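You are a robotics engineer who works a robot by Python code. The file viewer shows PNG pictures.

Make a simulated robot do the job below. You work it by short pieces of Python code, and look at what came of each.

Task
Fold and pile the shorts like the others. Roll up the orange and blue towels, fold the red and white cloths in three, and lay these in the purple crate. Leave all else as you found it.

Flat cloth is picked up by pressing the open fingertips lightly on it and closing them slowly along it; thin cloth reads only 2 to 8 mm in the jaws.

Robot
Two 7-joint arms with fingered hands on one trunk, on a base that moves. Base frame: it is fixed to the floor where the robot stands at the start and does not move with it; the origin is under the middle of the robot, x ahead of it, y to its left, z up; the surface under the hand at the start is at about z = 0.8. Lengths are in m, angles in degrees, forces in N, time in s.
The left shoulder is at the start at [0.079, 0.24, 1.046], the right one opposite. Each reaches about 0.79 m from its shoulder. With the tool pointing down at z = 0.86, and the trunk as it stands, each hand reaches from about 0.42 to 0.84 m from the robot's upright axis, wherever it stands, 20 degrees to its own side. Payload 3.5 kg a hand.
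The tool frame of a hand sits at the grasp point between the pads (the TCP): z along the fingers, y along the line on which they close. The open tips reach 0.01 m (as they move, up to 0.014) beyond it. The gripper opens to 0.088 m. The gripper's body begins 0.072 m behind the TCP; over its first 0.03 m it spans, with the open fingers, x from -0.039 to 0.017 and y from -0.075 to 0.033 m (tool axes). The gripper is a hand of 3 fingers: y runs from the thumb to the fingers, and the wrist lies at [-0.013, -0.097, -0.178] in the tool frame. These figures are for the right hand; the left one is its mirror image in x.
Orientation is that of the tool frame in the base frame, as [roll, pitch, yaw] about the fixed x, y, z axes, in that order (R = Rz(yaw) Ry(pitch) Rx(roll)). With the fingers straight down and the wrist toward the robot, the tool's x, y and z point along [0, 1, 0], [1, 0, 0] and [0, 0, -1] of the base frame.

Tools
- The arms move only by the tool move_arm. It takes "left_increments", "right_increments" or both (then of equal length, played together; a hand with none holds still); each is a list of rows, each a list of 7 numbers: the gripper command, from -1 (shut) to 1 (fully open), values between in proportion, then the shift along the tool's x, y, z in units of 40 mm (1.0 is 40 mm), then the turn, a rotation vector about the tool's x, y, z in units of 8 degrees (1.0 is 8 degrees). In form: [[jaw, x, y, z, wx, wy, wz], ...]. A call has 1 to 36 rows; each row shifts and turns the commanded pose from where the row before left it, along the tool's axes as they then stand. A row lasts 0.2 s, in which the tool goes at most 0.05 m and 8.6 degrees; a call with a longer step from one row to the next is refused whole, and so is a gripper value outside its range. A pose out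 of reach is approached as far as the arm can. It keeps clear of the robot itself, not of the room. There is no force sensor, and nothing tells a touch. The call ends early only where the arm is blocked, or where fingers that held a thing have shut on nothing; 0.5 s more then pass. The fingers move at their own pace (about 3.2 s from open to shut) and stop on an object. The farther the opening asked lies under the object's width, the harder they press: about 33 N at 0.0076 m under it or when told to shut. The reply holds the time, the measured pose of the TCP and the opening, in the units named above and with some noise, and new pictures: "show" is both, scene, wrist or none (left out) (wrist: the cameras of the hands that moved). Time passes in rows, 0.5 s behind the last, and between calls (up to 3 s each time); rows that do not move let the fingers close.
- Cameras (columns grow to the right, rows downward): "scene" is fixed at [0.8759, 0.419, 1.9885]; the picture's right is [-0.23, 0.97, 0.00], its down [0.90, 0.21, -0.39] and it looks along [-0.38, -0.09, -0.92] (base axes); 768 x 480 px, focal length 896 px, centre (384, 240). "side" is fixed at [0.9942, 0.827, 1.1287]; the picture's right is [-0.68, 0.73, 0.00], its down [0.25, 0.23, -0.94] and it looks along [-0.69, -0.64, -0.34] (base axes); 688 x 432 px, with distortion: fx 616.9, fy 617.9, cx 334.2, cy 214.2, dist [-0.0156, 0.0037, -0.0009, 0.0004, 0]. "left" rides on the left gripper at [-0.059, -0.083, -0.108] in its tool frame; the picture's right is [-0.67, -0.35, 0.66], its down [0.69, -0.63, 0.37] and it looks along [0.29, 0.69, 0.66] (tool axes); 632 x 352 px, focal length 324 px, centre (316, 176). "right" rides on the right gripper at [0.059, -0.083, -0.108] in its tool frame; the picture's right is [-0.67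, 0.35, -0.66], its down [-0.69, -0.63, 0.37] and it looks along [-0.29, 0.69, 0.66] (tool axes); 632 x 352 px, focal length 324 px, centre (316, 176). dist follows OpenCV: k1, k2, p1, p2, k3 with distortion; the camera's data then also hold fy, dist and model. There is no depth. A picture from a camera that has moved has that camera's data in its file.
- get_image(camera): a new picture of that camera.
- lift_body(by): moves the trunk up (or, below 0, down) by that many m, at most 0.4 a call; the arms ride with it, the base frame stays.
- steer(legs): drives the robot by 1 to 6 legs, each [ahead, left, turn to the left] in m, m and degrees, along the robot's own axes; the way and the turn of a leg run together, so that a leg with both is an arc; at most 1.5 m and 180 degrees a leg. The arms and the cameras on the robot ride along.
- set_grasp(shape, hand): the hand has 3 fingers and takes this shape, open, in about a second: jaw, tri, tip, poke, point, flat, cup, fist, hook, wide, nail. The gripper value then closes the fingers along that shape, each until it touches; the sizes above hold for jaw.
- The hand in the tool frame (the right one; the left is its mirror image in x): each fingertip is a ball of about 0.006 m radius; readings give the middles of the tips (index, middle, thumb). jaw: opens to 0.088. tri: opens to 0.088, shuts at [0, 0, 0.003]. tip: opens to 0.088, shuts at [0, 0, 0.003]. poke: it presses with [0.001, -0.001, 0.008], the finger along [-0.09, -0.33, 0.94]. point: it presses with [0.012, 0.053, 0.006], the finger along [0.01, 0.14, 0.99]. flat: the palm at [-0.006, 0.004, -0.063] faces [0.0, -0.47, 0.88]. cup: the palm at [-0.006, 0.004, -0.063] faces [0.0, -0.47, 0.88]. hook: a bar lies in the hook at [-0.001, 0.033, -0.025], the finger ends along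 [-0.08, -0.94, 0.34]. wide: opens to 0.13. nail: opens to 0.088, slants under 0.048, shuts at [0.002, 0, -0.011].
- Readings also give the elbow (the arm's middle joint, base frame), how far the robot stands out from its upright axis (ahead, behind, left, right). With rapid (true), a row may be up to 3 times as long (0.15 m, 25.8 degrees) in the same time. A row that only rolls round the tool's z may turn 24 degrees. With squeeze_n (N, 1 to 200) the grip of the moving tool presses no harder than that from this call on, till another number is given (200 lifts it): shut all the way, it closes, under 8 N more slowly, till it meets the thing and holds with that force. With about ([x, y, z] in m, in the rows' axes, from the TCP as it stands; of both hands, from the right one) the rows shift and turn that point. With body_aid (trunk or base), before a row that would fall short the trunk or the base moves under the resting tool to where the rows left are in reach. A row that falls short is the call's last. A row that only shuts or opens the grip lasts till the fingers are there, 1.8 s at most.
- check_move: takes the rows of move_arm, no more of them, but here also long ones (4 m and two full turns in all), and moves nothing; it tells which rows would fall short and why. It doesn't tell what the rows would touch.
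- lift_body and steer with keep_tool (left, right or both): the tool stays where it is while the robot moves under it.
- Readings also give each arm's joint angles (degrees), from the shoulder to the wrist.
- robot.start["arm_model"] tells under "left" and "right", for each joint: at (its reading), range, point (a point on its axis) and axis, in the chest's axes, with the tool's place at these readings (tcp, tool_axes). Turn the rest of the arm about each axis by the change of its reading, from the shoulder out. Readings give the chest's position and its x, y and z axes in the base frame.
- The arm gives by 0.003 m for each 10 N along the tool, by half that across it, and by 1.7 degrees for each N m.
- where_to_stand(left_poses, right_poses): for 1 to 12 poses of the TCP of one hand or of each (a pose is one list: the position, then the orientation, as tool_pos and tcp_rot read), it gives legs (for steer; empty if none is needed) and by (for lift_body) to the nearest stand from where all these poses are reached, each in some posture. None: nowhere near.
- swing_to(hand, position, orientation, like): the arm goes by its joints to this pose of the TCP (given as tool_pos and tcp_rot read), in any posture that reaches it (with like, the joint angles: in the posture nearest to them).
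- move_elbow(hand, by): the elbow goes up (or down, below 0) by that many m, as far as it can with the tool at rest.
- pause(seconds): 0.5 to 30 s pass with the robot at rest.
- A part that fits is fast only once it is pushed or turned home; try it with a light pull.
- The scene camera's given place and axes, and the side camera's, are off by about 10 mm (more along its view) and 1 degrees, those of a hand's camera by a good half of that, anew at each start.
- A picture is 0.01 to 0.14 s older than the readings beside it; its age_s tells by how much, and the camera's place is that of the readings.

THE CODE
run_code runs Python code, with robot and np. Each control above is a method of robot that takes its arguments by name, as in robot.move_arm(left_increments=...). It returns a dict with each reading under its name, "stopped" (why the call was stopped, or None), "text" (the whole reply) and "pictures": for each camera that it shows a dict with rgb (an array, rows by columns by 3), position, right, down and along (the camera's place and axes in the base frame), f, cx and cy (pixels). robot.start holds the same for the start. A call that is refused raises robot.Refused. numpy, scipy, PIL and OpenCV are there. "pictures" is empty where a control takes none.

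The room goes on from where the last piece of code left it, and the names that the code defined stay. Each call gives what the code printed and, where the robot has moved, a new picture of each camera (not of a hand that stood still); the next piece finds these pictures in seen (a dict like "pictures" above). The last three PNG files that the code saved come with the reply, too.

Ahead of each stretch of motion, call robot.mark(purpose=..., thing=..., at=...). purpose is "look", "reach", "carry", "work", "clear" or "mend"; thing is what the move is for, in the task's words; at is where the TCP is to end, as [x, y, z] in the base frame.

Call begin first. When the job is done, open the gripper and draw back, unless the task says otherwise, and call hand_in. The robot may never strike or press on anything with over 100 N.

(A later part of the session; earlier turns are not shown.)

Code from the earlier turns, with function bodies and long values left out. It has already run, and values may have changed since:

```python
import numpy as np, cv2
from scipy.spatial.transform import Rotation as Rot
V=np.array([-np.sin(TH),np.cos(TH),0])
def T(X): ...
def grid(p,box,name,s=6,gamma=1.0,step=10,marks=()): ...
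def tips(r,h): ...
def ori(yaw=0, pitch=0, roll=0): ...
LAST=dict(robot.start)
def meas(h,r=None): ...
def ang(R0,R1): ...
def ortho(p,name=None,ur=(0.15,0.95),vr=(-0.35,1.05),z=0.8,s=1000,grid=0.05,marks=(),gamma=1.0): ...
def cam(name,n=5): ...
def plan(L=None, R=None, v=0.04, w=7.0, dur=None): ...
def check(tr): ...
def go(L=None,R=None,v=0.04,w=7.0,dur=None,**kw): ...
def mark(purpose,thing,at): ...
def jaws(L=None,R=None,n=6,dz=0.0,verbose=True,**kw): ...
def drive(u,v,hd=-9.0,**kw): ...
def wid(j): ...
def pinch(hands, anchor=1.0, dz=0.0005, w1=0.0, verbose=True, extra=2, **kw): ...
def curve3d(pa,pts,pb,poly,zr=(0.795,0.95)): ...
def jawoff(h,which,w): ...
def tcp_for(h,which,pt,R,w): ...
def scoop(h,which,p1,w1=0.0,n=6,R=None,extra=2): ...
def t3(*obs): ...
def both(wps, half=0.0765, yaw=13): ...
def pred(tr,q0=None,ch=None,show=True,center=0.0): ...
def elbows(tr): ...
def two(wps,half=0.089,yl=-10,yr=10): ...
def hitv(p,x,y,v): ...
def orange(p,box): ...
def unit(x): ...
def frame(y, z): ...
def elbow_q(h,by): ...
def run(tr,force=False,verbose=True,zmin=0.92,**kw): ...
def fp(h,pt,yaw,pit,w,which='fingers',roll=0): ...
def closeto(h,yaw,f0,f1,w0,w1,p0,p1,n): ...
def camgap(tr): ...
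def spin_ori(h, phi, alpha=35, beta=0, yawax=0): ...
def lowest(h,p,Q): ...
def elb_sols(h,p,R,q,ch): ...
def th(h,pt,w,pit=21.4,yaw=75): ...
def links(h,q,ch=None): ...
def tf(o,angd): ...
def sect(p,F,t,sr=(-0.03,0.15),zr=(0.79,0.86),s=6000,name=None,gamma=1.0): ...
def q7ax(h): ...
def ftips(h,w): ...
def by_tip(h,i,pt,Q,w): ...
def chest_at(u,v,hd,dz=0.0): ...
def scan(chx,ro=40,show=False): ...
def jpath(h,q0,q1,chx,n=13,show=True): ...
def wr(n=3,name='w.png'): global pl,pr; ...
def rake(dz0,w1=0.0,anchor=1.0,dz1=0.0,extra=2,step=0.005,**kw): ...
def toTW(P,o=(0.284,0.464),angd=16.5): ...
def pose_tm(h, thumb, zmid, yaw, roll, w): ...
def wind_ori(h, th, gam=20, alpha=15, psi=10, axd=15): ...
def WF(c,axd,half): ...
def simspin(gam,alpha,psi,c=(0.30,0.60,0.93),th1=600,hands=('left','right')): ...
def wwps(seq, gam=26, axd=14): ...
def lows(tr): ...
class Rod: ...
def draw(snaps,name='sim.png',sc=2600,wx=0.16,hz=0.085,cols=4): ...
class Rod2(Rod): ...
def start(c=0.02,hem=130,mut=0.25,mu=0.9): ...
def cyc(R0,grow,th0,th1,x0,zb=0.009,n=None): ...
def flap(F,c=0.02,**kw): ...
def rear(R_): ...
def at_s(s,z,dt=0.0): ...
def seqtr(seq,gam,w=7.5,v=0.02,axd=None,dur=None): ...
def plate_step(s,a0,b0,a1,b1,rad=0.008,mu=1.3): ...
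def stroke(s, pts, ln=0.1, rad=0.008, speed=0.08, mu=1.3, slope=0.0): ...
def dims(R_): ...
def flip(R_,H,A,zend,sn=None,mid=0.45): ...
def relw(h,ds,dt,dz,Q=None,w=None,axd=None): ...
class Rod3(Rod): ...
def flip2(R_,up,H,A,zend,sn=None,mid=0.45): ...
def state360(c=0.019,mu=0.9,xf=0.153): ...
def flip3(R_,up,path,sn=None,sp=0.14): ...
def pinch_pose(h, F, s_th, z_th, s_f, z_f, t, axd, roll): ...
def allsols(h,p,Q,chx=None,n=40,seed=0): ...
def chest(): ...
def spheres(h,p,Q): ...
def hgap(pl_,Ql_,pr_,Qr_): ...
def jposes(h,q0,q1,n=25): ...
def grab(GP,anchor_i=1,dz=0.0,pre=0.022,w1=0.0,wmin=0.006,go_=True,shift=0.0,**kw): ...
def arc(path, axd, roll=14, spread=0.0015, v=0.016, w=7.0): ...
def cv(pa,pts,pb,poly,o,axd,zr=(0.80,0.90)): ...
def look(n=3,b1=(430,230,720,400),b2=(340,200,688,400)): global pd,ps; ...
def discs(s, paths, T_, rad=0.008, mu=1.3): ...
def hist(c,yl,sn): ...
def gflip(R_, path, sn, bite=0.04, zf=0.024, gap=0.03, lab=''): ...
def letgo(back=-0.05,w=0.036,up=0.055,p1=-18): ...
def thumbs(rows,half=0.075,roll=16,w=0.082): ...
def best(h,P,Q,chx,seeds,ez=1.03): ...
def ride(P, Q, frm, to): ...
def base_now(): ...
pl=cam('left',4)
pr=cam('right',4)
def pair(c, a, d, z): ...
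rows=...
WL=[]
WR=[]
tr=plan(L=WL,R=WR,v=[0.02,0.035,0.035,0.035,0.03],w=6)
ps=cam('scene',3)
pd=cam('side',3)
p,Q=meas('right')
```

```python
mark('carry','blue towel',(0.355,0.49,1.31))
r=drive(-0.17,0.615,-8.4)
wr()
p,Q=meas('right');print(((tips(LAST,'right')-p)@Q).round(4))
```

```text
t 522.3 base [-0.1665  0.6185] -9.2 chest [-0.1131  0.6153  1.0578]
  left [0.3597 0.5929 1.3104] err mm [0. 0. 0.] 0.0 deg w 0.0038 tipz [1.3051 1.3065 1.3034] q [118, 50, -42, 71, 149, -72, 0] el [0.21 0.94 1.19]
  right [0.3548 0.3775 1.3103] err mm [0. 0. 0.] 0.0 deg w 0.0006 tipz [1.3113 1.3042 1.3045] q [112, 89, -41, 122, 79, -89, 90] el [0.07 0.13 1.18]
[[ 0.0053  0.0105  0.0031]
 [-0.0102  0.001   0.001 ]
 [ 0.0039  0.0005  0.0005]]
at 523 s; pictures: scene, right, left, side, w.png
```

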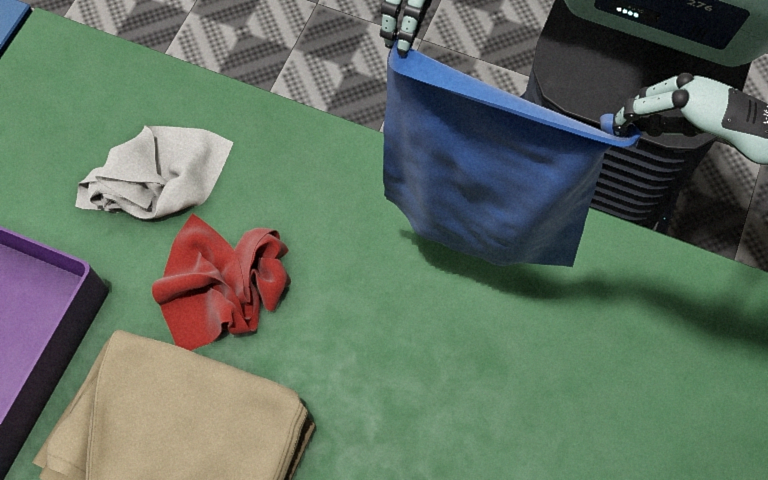

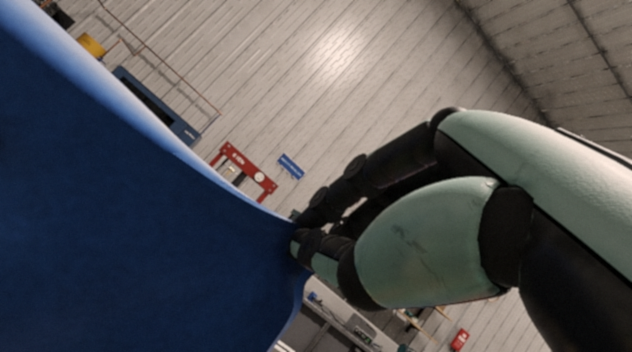

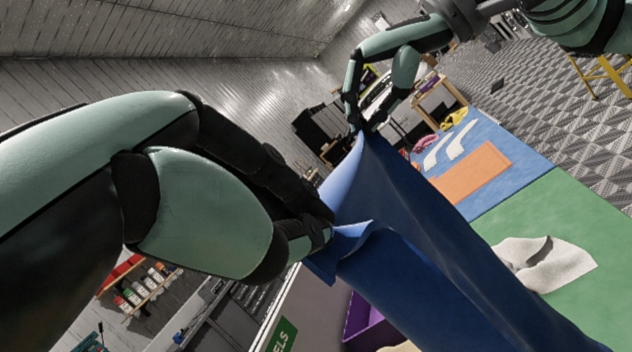

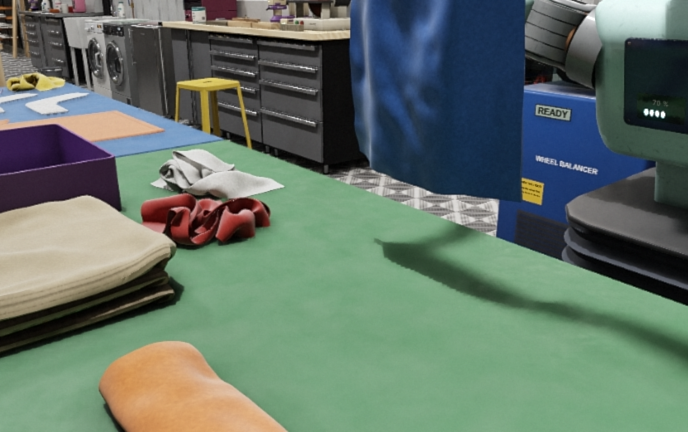

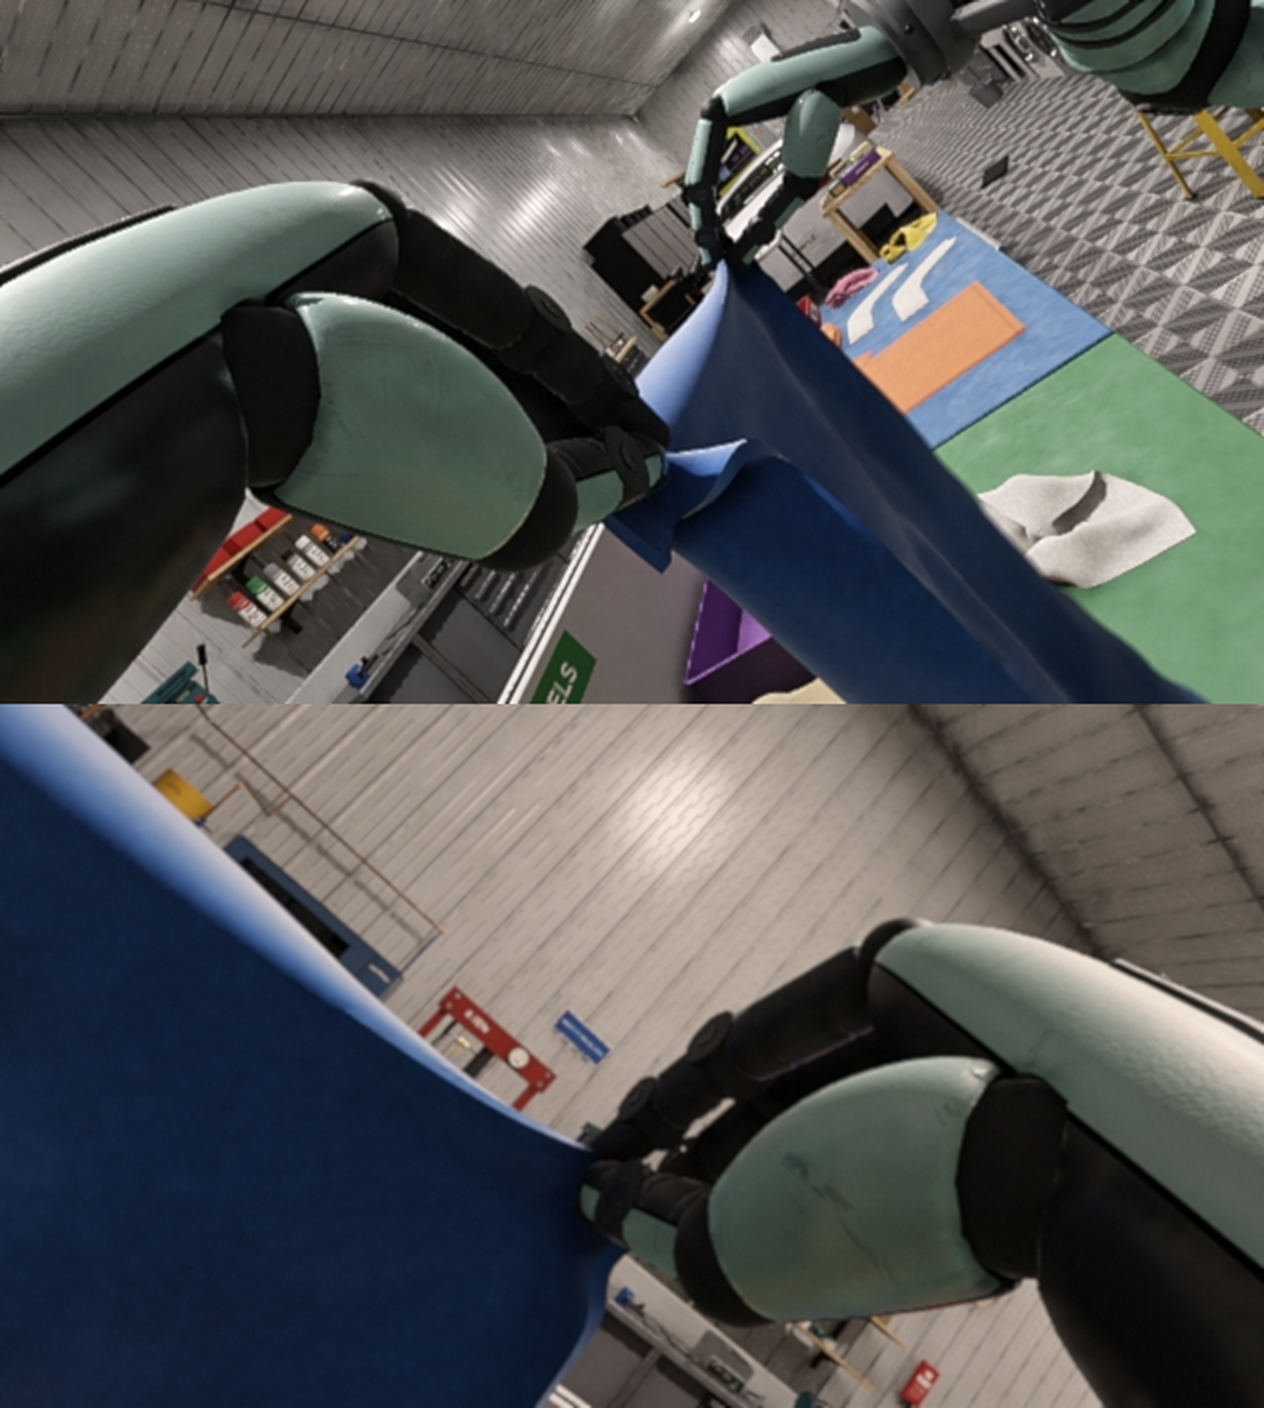

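```python
ps=cam('scene',4);pd=cam('side',3)
grid(ps,(370,20,670,280),'a.png',s=4.2,gamma=0.7,step=20)
print(t3((ps,574,266),(pd,521,201)),t3((ps,385,196),(pd,370,168)))
def two(rows,d=0.218,vc=0.62):
    WL=[];WR=[]
    for u,z,Ql,Qr,*e in rows:
        dd=e[0] if e else d;v=e[1] if len(e)>1 else vc
        WL.append(((u,v+dd/2,z),Ql,None));WR.append(((u,v-dd/2,z),Qr,None))
    return WL,WR
WL,WR=two([(0.50,1.275,ori(-62,50,-3),ori(0,55,3),0.216,0.585),(0.595,1.225,ori(-52,55,-3),ori(0,52,3)),(0.565,1.165,ori(-54,52,-3),ori(0,46,3)),(0.47,1.06,ori(-62,42,-3),ori(0,32,3)),(0.35,0.94,ori(-72,25,-3),ori(0,14,3)),(0.262,0.865,ori(-80,14,-3),ori(0,0,3))])
tr=plan(L=WL,R=WR,v=[0.03,0.022,0.022,0.03,0.03,0.022],w=6)
pred(tr);print(len(tr['left']),camgap(tr).min(),min(hgap(a[0],a[1],b[0],b[1]) for a,b in zip(tr['left'],tr['right'])),lows(tr))
print(check(tr))
```

```text
[0.3334 0.6114 0.9217] [[-0.9, 0.4], [1.2, -0.3]]
[0.3161 0.35   0.8974] [[2.1, -1.4], [-2.4, 0.6]]
[0.3334 0.6114 0.9217] [0.3161 0.35   0.8974]
 pred left q [62, 79, -50, 126, 120, -47, -17] el end [0.1  1.11 1.03] min z 1.03 v 0.93..1.11 err 0.0002
 pred right q [87, 58, -69, 141, 87, -115, 138] el end [0.19 0.2  1.05] min z 1.05 v 0.13..0.29 err 0.0002
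33 0.24363250682341644 0.13918262929636743 {'left': np.float64(0.8544), 'right': np.float64(0.8555)}
every row is in reach
at 524 s; pictures: scene, side, a.png
```

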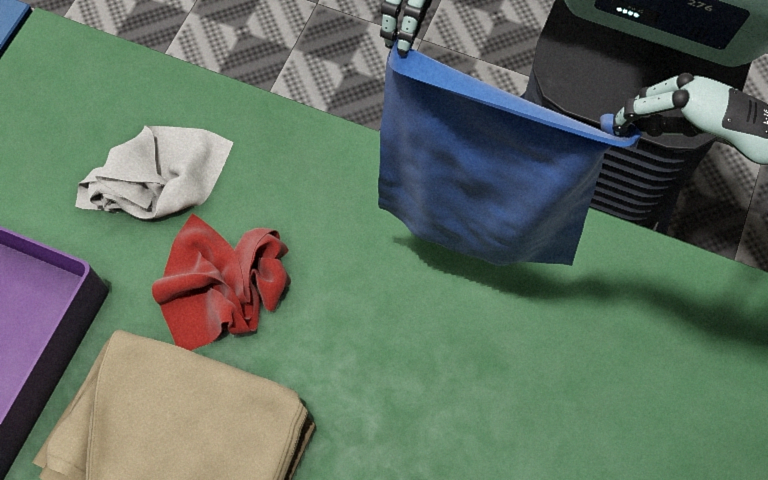

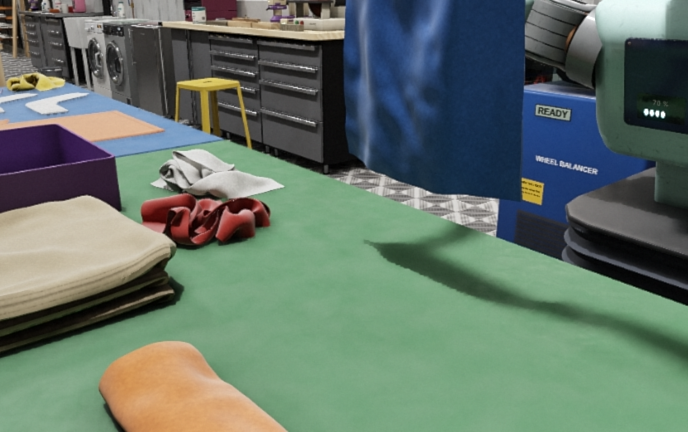

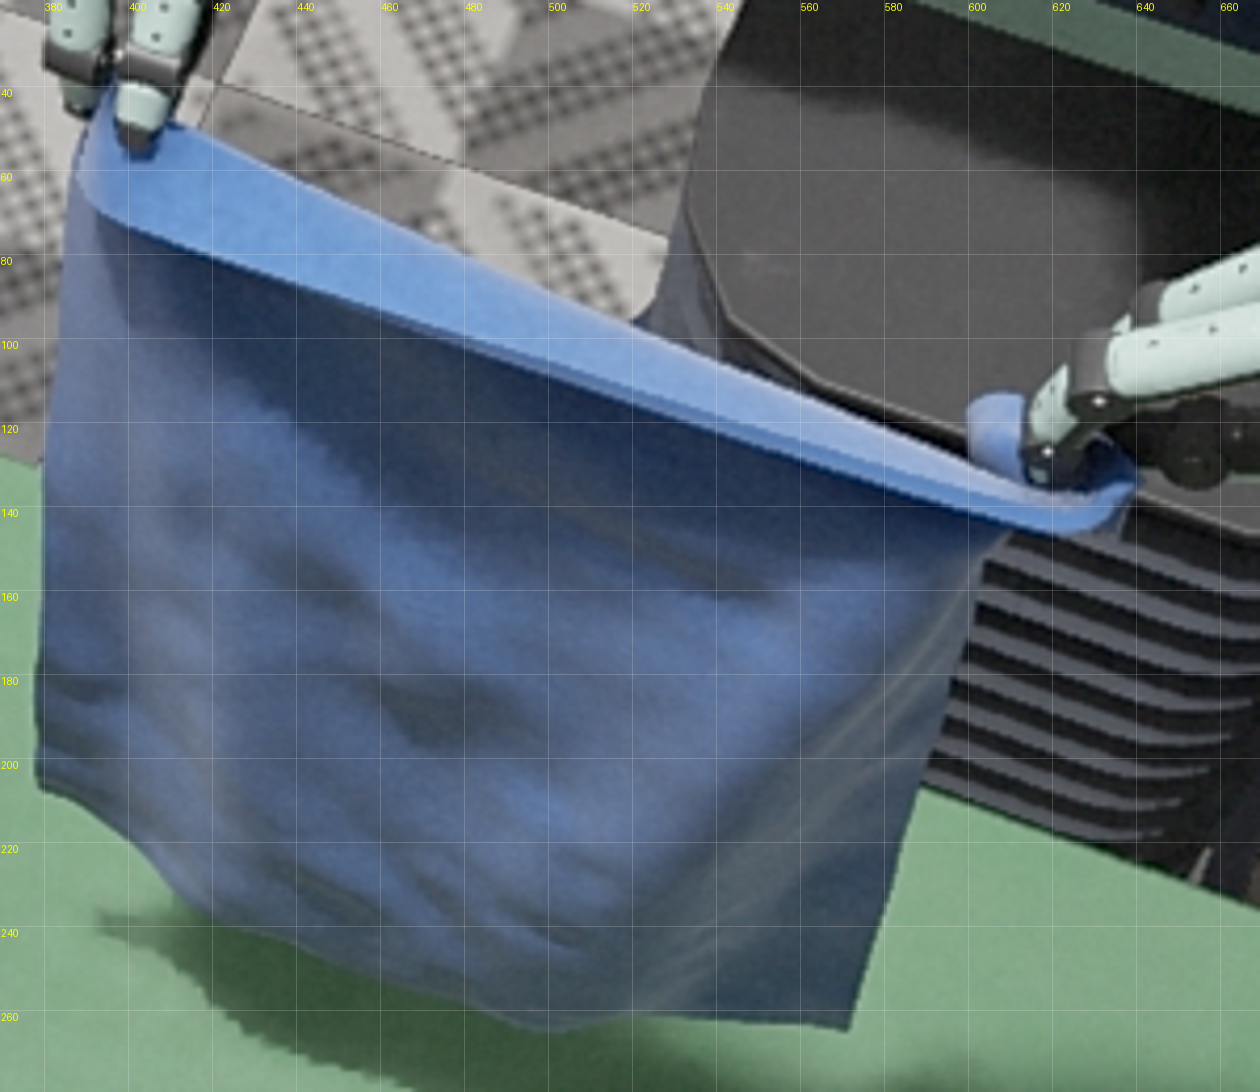

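```python
WL,WR=two([(0.50,1.28,ori(-62,50,-3),ori(0,55,3),0.2155,0.585),(0.605,1.23,ori(-52,55,-3),ori(0,52,3)),(0.57,1.178,ori(-54,52,-3),ori(0,48,3)),(0.505,1.12,ori(-58,46,-3),ori(0,40,3)),(0.42,1.03,ori(-63,36,-3),ori(0,28,3)),(0.33,0.935,ori(-68,24,-3),ori(0,12,3)),(0.262,0.868,ori(-72,12,-3),ori(0,-3,3))],d=0.2155)
tr=plan(L=WL,R=WR,v=[0.03,0.022,0.022,0.028,0.03,0.03,0.022],w=6)
pred(tr);print(len(tr['left']),camgap(tr).min(),lows(tr))
mark('work','blue towel',WR[-1][0])
r=run(tr)
ps=cam('scene',3);pd=cam('side',3)
ortho(ps,'a.png',(0.15,0.70),(0.38,0.86),0.805,2000,gamma=0.8)
```

```text
pred left q [67, 82, -57, 131, 107, -42, 0] el end [0.1  1.11 1.05] min z 1.05 v 0.91..1.11 err 0.0001
 pred right q [87, 58, -67, 139, 91, -114, 136] el end [0.19 0.2  1.05] min z 1.05 v 0.13..0.30 err 0.0002
33 0.24081075651534395 {'left': np.float64(0.8576), 'right': np.float64(0.8582)}
t 531.4 base [-0.1665  0.6185] -9.3 chest [-0.1131  0.6159  1.0573]
  left [0.2626 0.7281 0.8678] err mm [ 0.6  0.3 -0.2] 0.3 deg w 0.0035 tipz [0.8602 0.8602 0.8614] q [63, 80, -51, 131, 106, -45, 2] el [0.1  1.11 1.04]
  right [0.2626 0.5135 0.8675] err mm [ 0.6  1.2 -0.5] 0.3 deg w 0.0006 tipz [0.8569 0.8599 0.8612] q [89, 59, -68, 140, 90, -113, 137] el [0.19 0.2  1.06]
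at 531 s; pictures: scene, right, left, side, a.png
```

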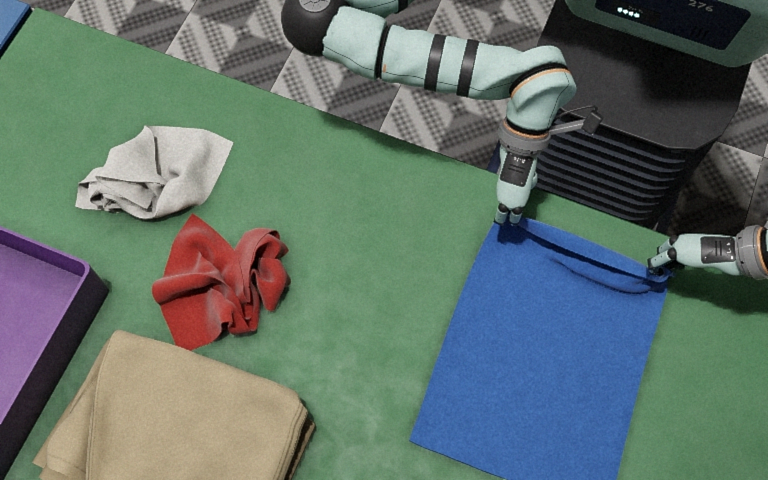

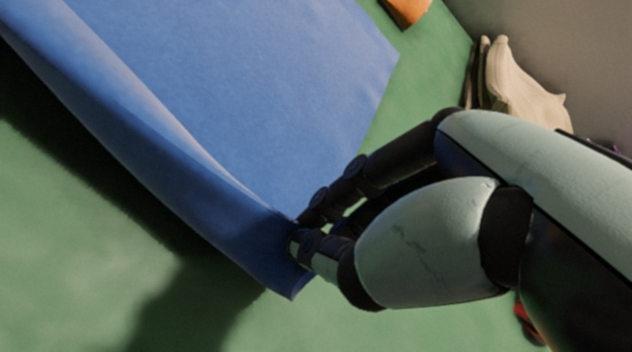

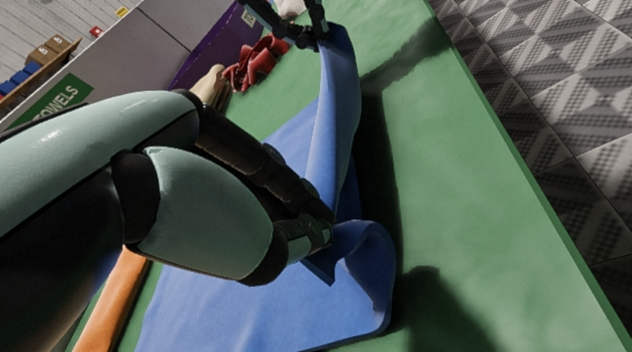

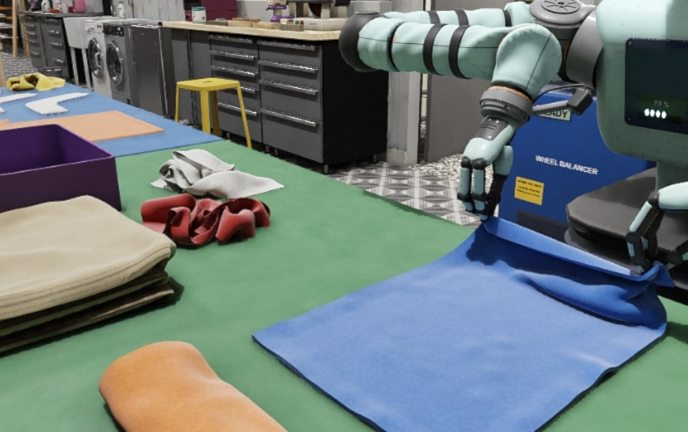

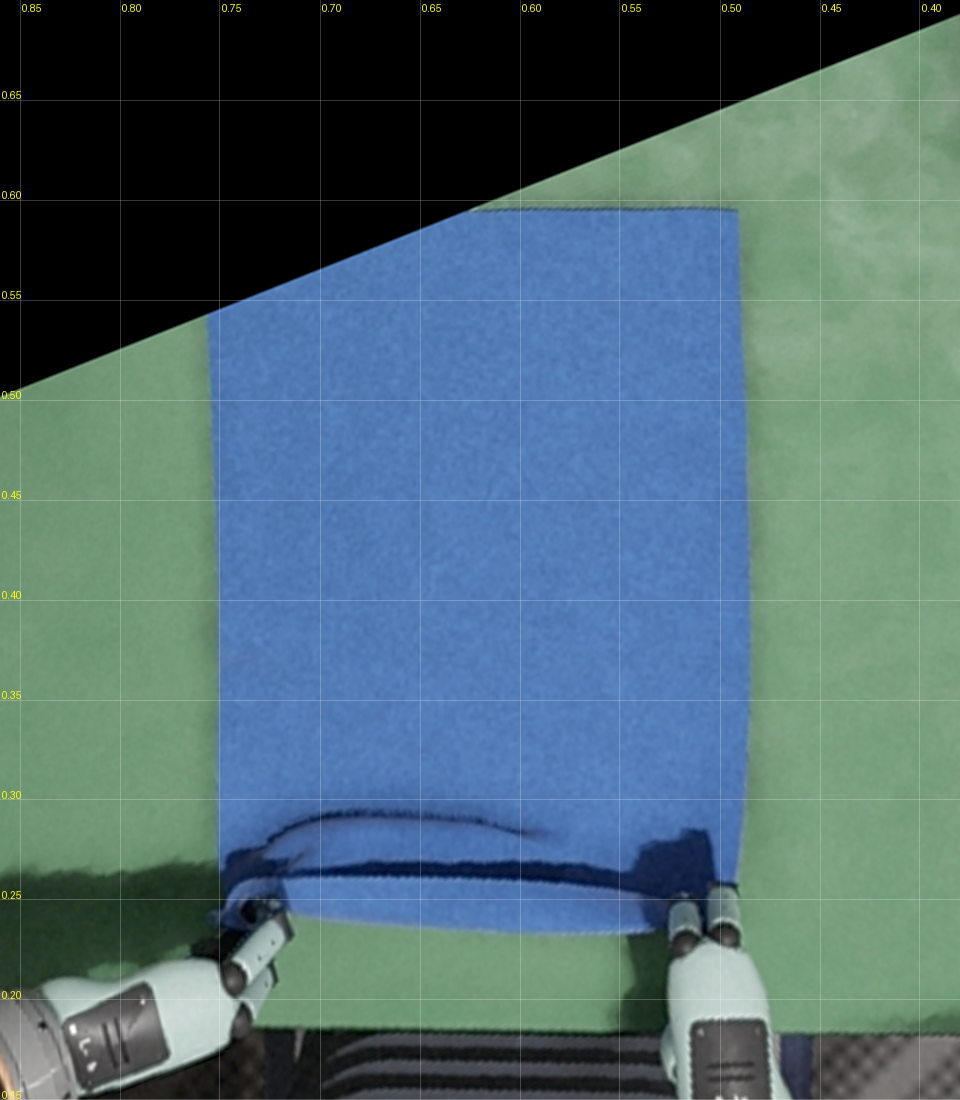

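```python
wr()
grid(pd,(450,190,688,360),'b.png',s=5.4,gamma=0.7,step=20)
grid(pl,(270,0,450,352),'a.png',s=3.6,gamma=0.7,step=20)
```

```text
at 531 s; pictures: w.png, b.png, a.png
```

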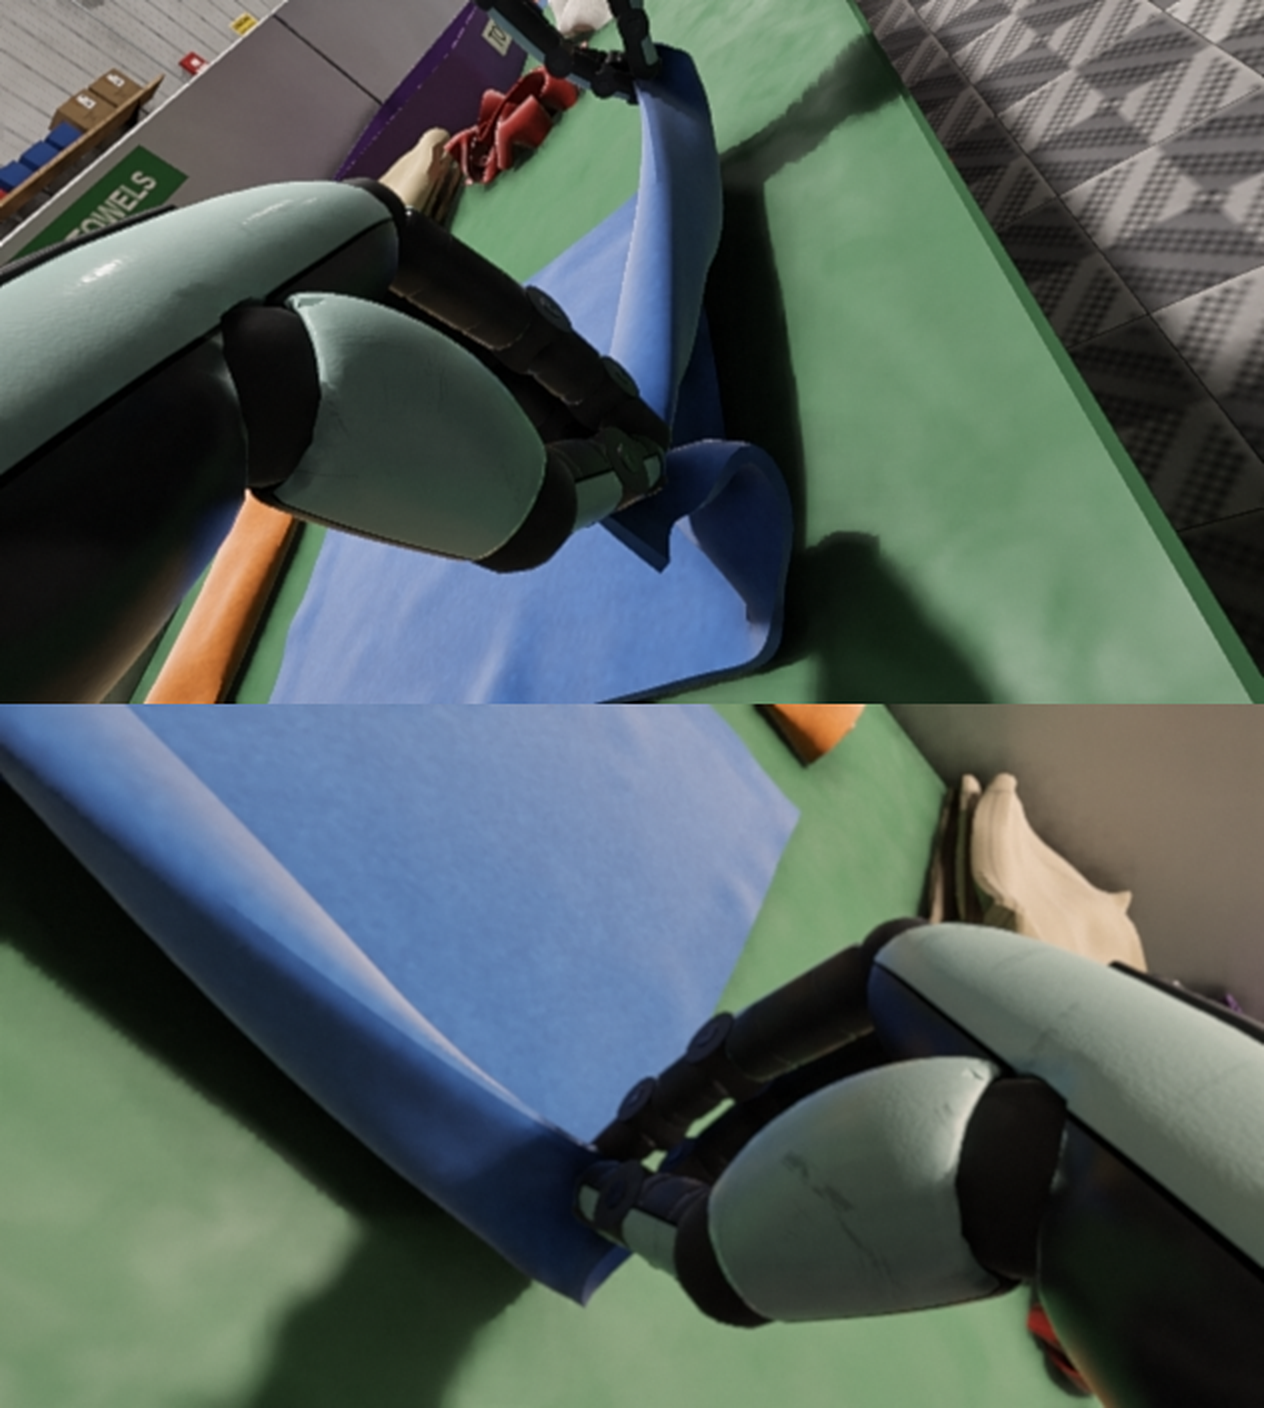

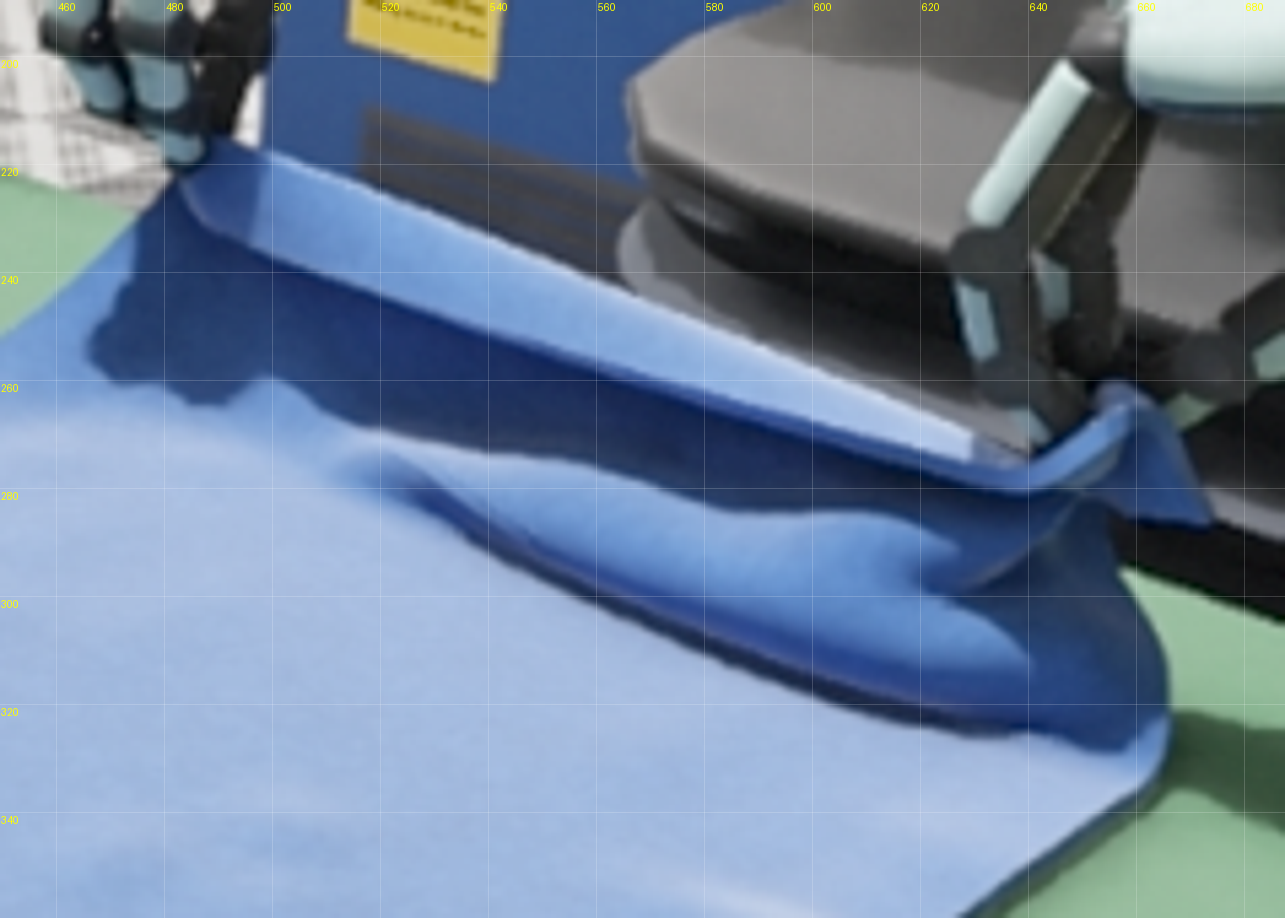

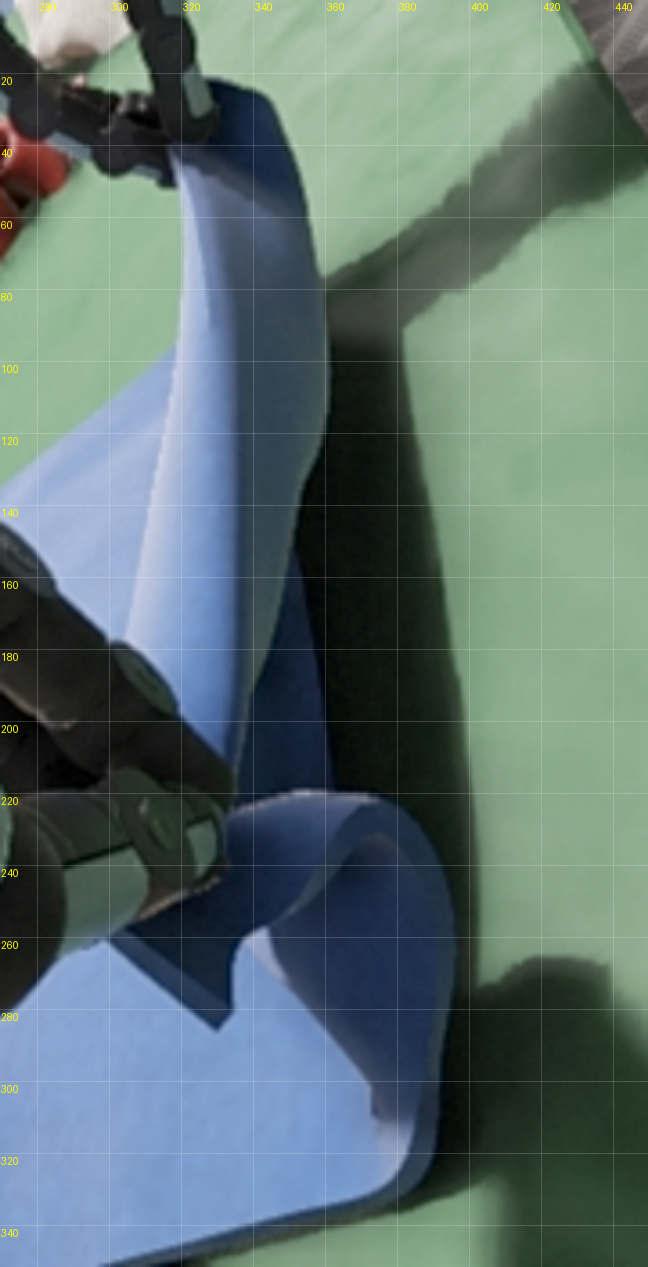

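```python
def tiltv(Q,a): # a<0: fingertips swing toward me, about the v axis
    return Rot.from_rotvec(-V*np.radians(a)).as_matrix()@Q
print(ang(tiltv(ori(0,0,0),-30),ori(0,-30,0)))
tr=plan(L=[((0.214,0.728,0.876),tiltv(ori(-80,12,-3),-10),None)],R=[((0.228,0.513,0.866),ori(0,-18,3),None)],v=0.012)
pred(tr);print(camgap(tr).min(),lows(tr))
mark('work','blue towel',(0.228,0.513,0.866))
r=run(tr)
ps=cam('scene',3);pd=cam('side',3)
ortho(ps,'a.png',(0.15,0.70),(0.38,0.86),0.805,2000,gamma=0.8)
grid(pd,(450,190,688,360),'b.png',s=5.4,gamma=0.7,step=20)
```

```text
2.968824340899651e-15
 pred left q [63, 81, -50, 132, 126, -52, -7] el end [0.1  1.11 1.04] min z 1.04 v 1.11..1.11 err 0.0002
 pred right q [90, 59, -67, 136, 106, -109, 132] el end [0.19 0.2  1.06] min z 1.05 v 0.20..0.20 err 0.0002
0.24774127520675593 {'left': np.float64(0.8581), 'right': np.float64(0.8548)}
t 534.0 base [-0.1665  0.6185] -9.3 chest [-0.113   0.6158  1.0573]
  left [0.2151 0.7267 0.8748] err mm [ 1.1 -1.3 -1.2] 0.1 deg w 0.0038 tipz [0.8678 0.8646 0.8686] q [63, 80, -50, 132, 126, -52, -5] el [0.1  1.11 1.04]
  right [0.2295 0.513  0.8654] err mm [ 1.5  0.  -0.6] 0.5 deg w 0.0006 tipz [0.8525 0.8576 0.859 ] q [91, 60, -68, 137, 106, -108, 132] el [0.19 0.2  1.07]
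at 534 s; pictures: scene, right, left, side, a.png, b.png
```

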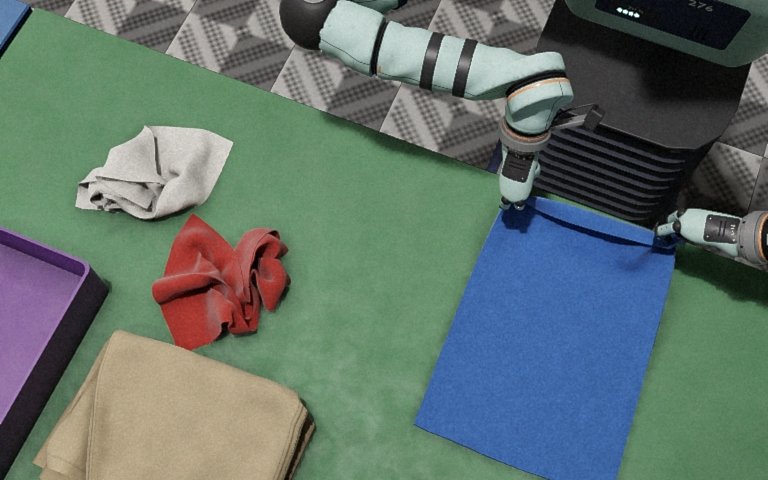

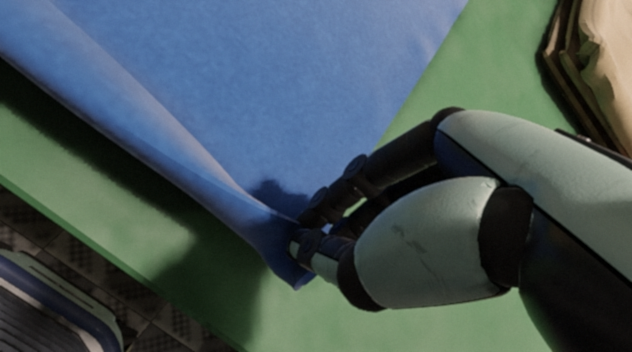

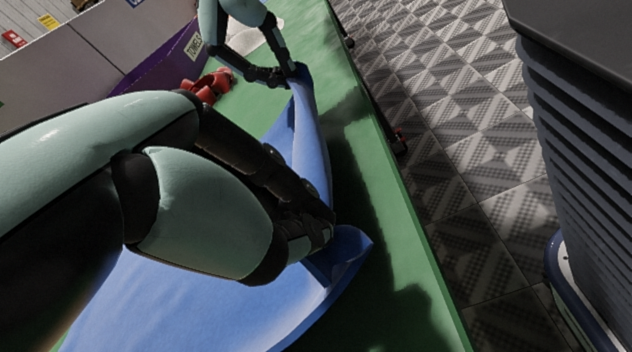

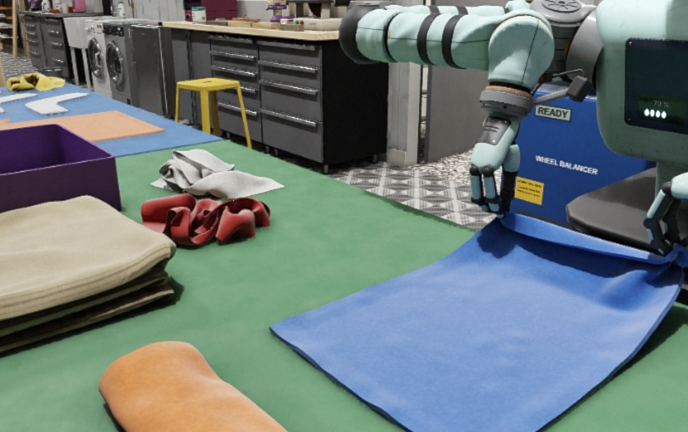

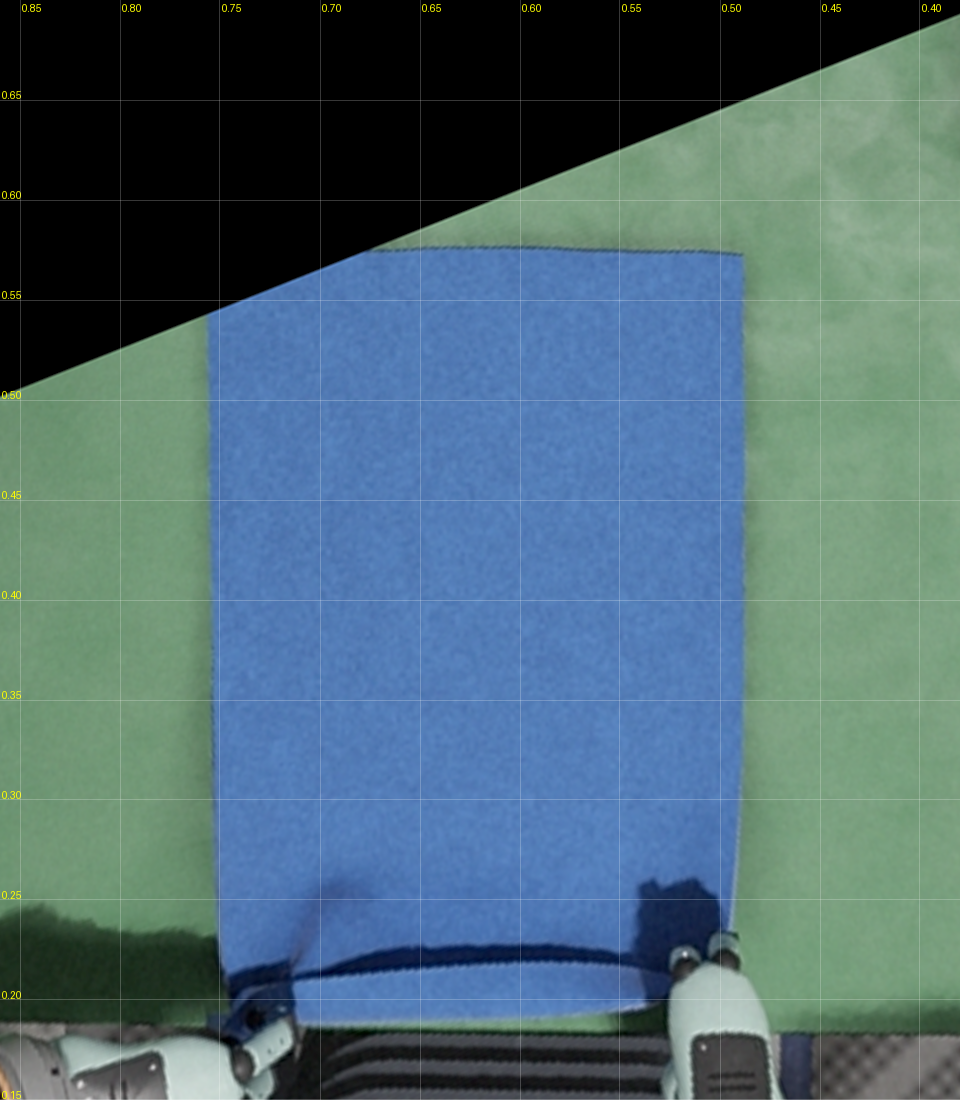

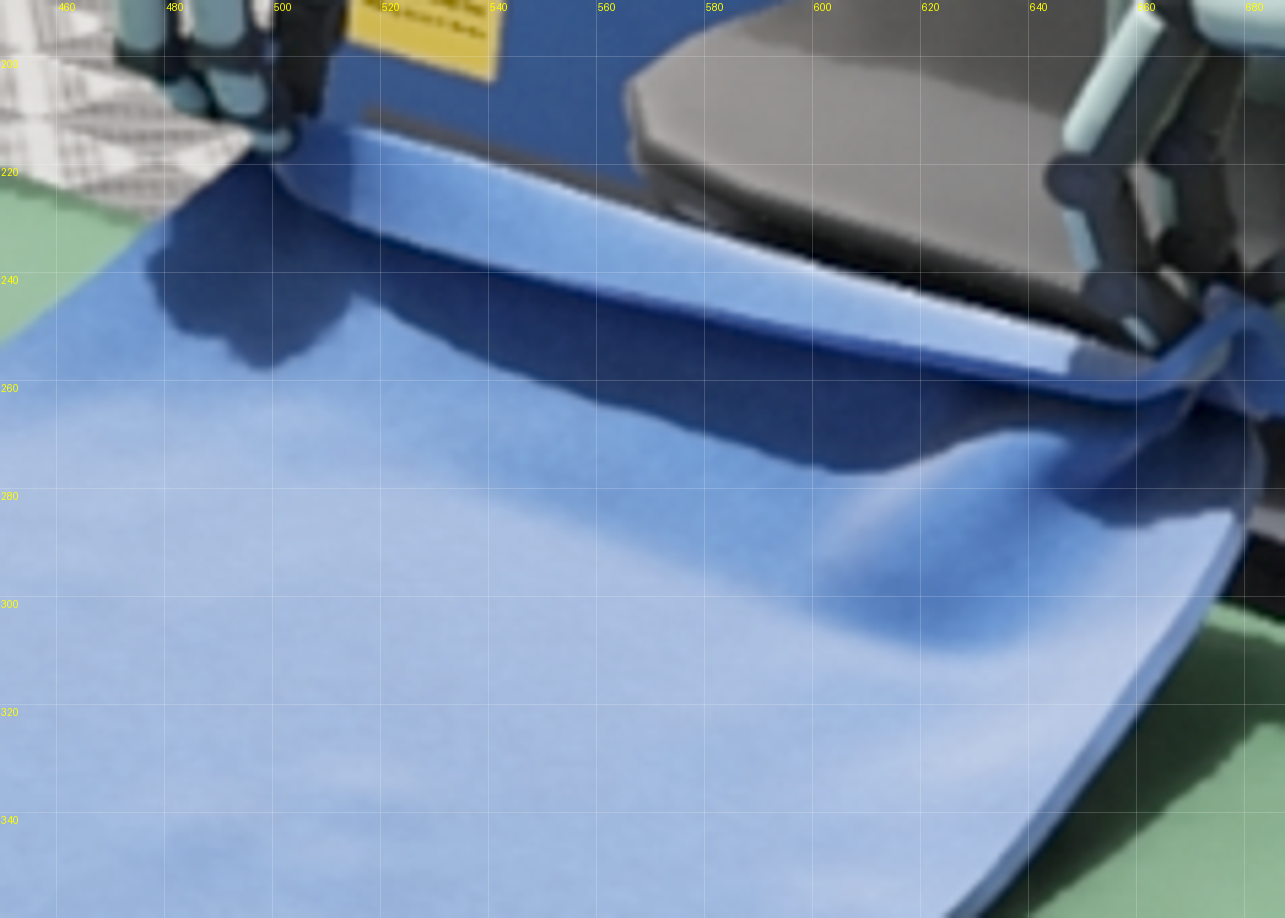

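```python
Lq=lambda a:tiltv(ori(-84,10,-3),a)
WL=[((0.207,0.729,0.858),Lq(-14),None),((0.238,0.730,0.853),Lq(-20),None),((0.28,0.730,0.843),Lq(-24),None),((0.313,0.730,0.823),Lq(-24),None)]
WR=[((0.223,0.513,0.851),ori(0,-25,3),None),((0.245,0.513,0.846),ori(0,-32,3),None),((0.275,0.513,0.839),ori(0,-38,3),None),((0.297,0.513,0.828),ori(0,-40,3),None)]
tr=plan(L=WL,R=WR,v=0.014)
pred(tr);print(camgap(tr).min(),lows(tr),min(hgap(a[0],a[1],b[0],b[1]) for a,b in zip(tr['left'],tr['right'])))
mark('work','blue towel',WR[-1][0])
r=run(tr)
ps=cam('scene',3);pd=cam('side',3)
ortho(ps,'a.png',(0.15,0.70),(0.38,0.86),0.815,2000,gamma=0.8)
grid(pd,(420,210,688,380),'b.png',s=4.8,gamma=0.7,step=20);wr()
```

```text
pred left q [70, 60, -57, 93, 148, -78, -16] el end [0.17 1.05 0.99] min z 0.99 v 1.05..1.11 err 0.0001
 pred right q [87, 51, -67, 103, 122, -108, 105] el end [0.21 0.23 1.03] min z 1.03 v 0.20..0.23 err 0.0002
0.2599303212749545 {'left': np.float64(0.811), 'right': np.float64(0.8135)} 0.12440070193511871
t 536.6 base [-0.1665  0.6185] -9.3 chest [-0.1128  0.6156  1.0578]
  left [0.3145 0.7284 0.8222] err mm [ 1.5 -1.6 -0.8] 0.2 deg w 0.0038 tipz [0.8162 0.81   0.8162] q [69, 60, -56, 93, 147, -78, -15] el [0.17 1.05 0.99]
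  right [0.2981 0.5131 0.8279] err mm [ 1.1  0.1 -0.1] 0.5 deg w 0.0006 tipz [0.8125 0.8201 0.8213] q [87, 51, -67, 104, 122, -108, 106] el [0.2  0.23 1.03]
at 537 s; pictures: scene, right, left, side, a.png, b.png, w.png
```

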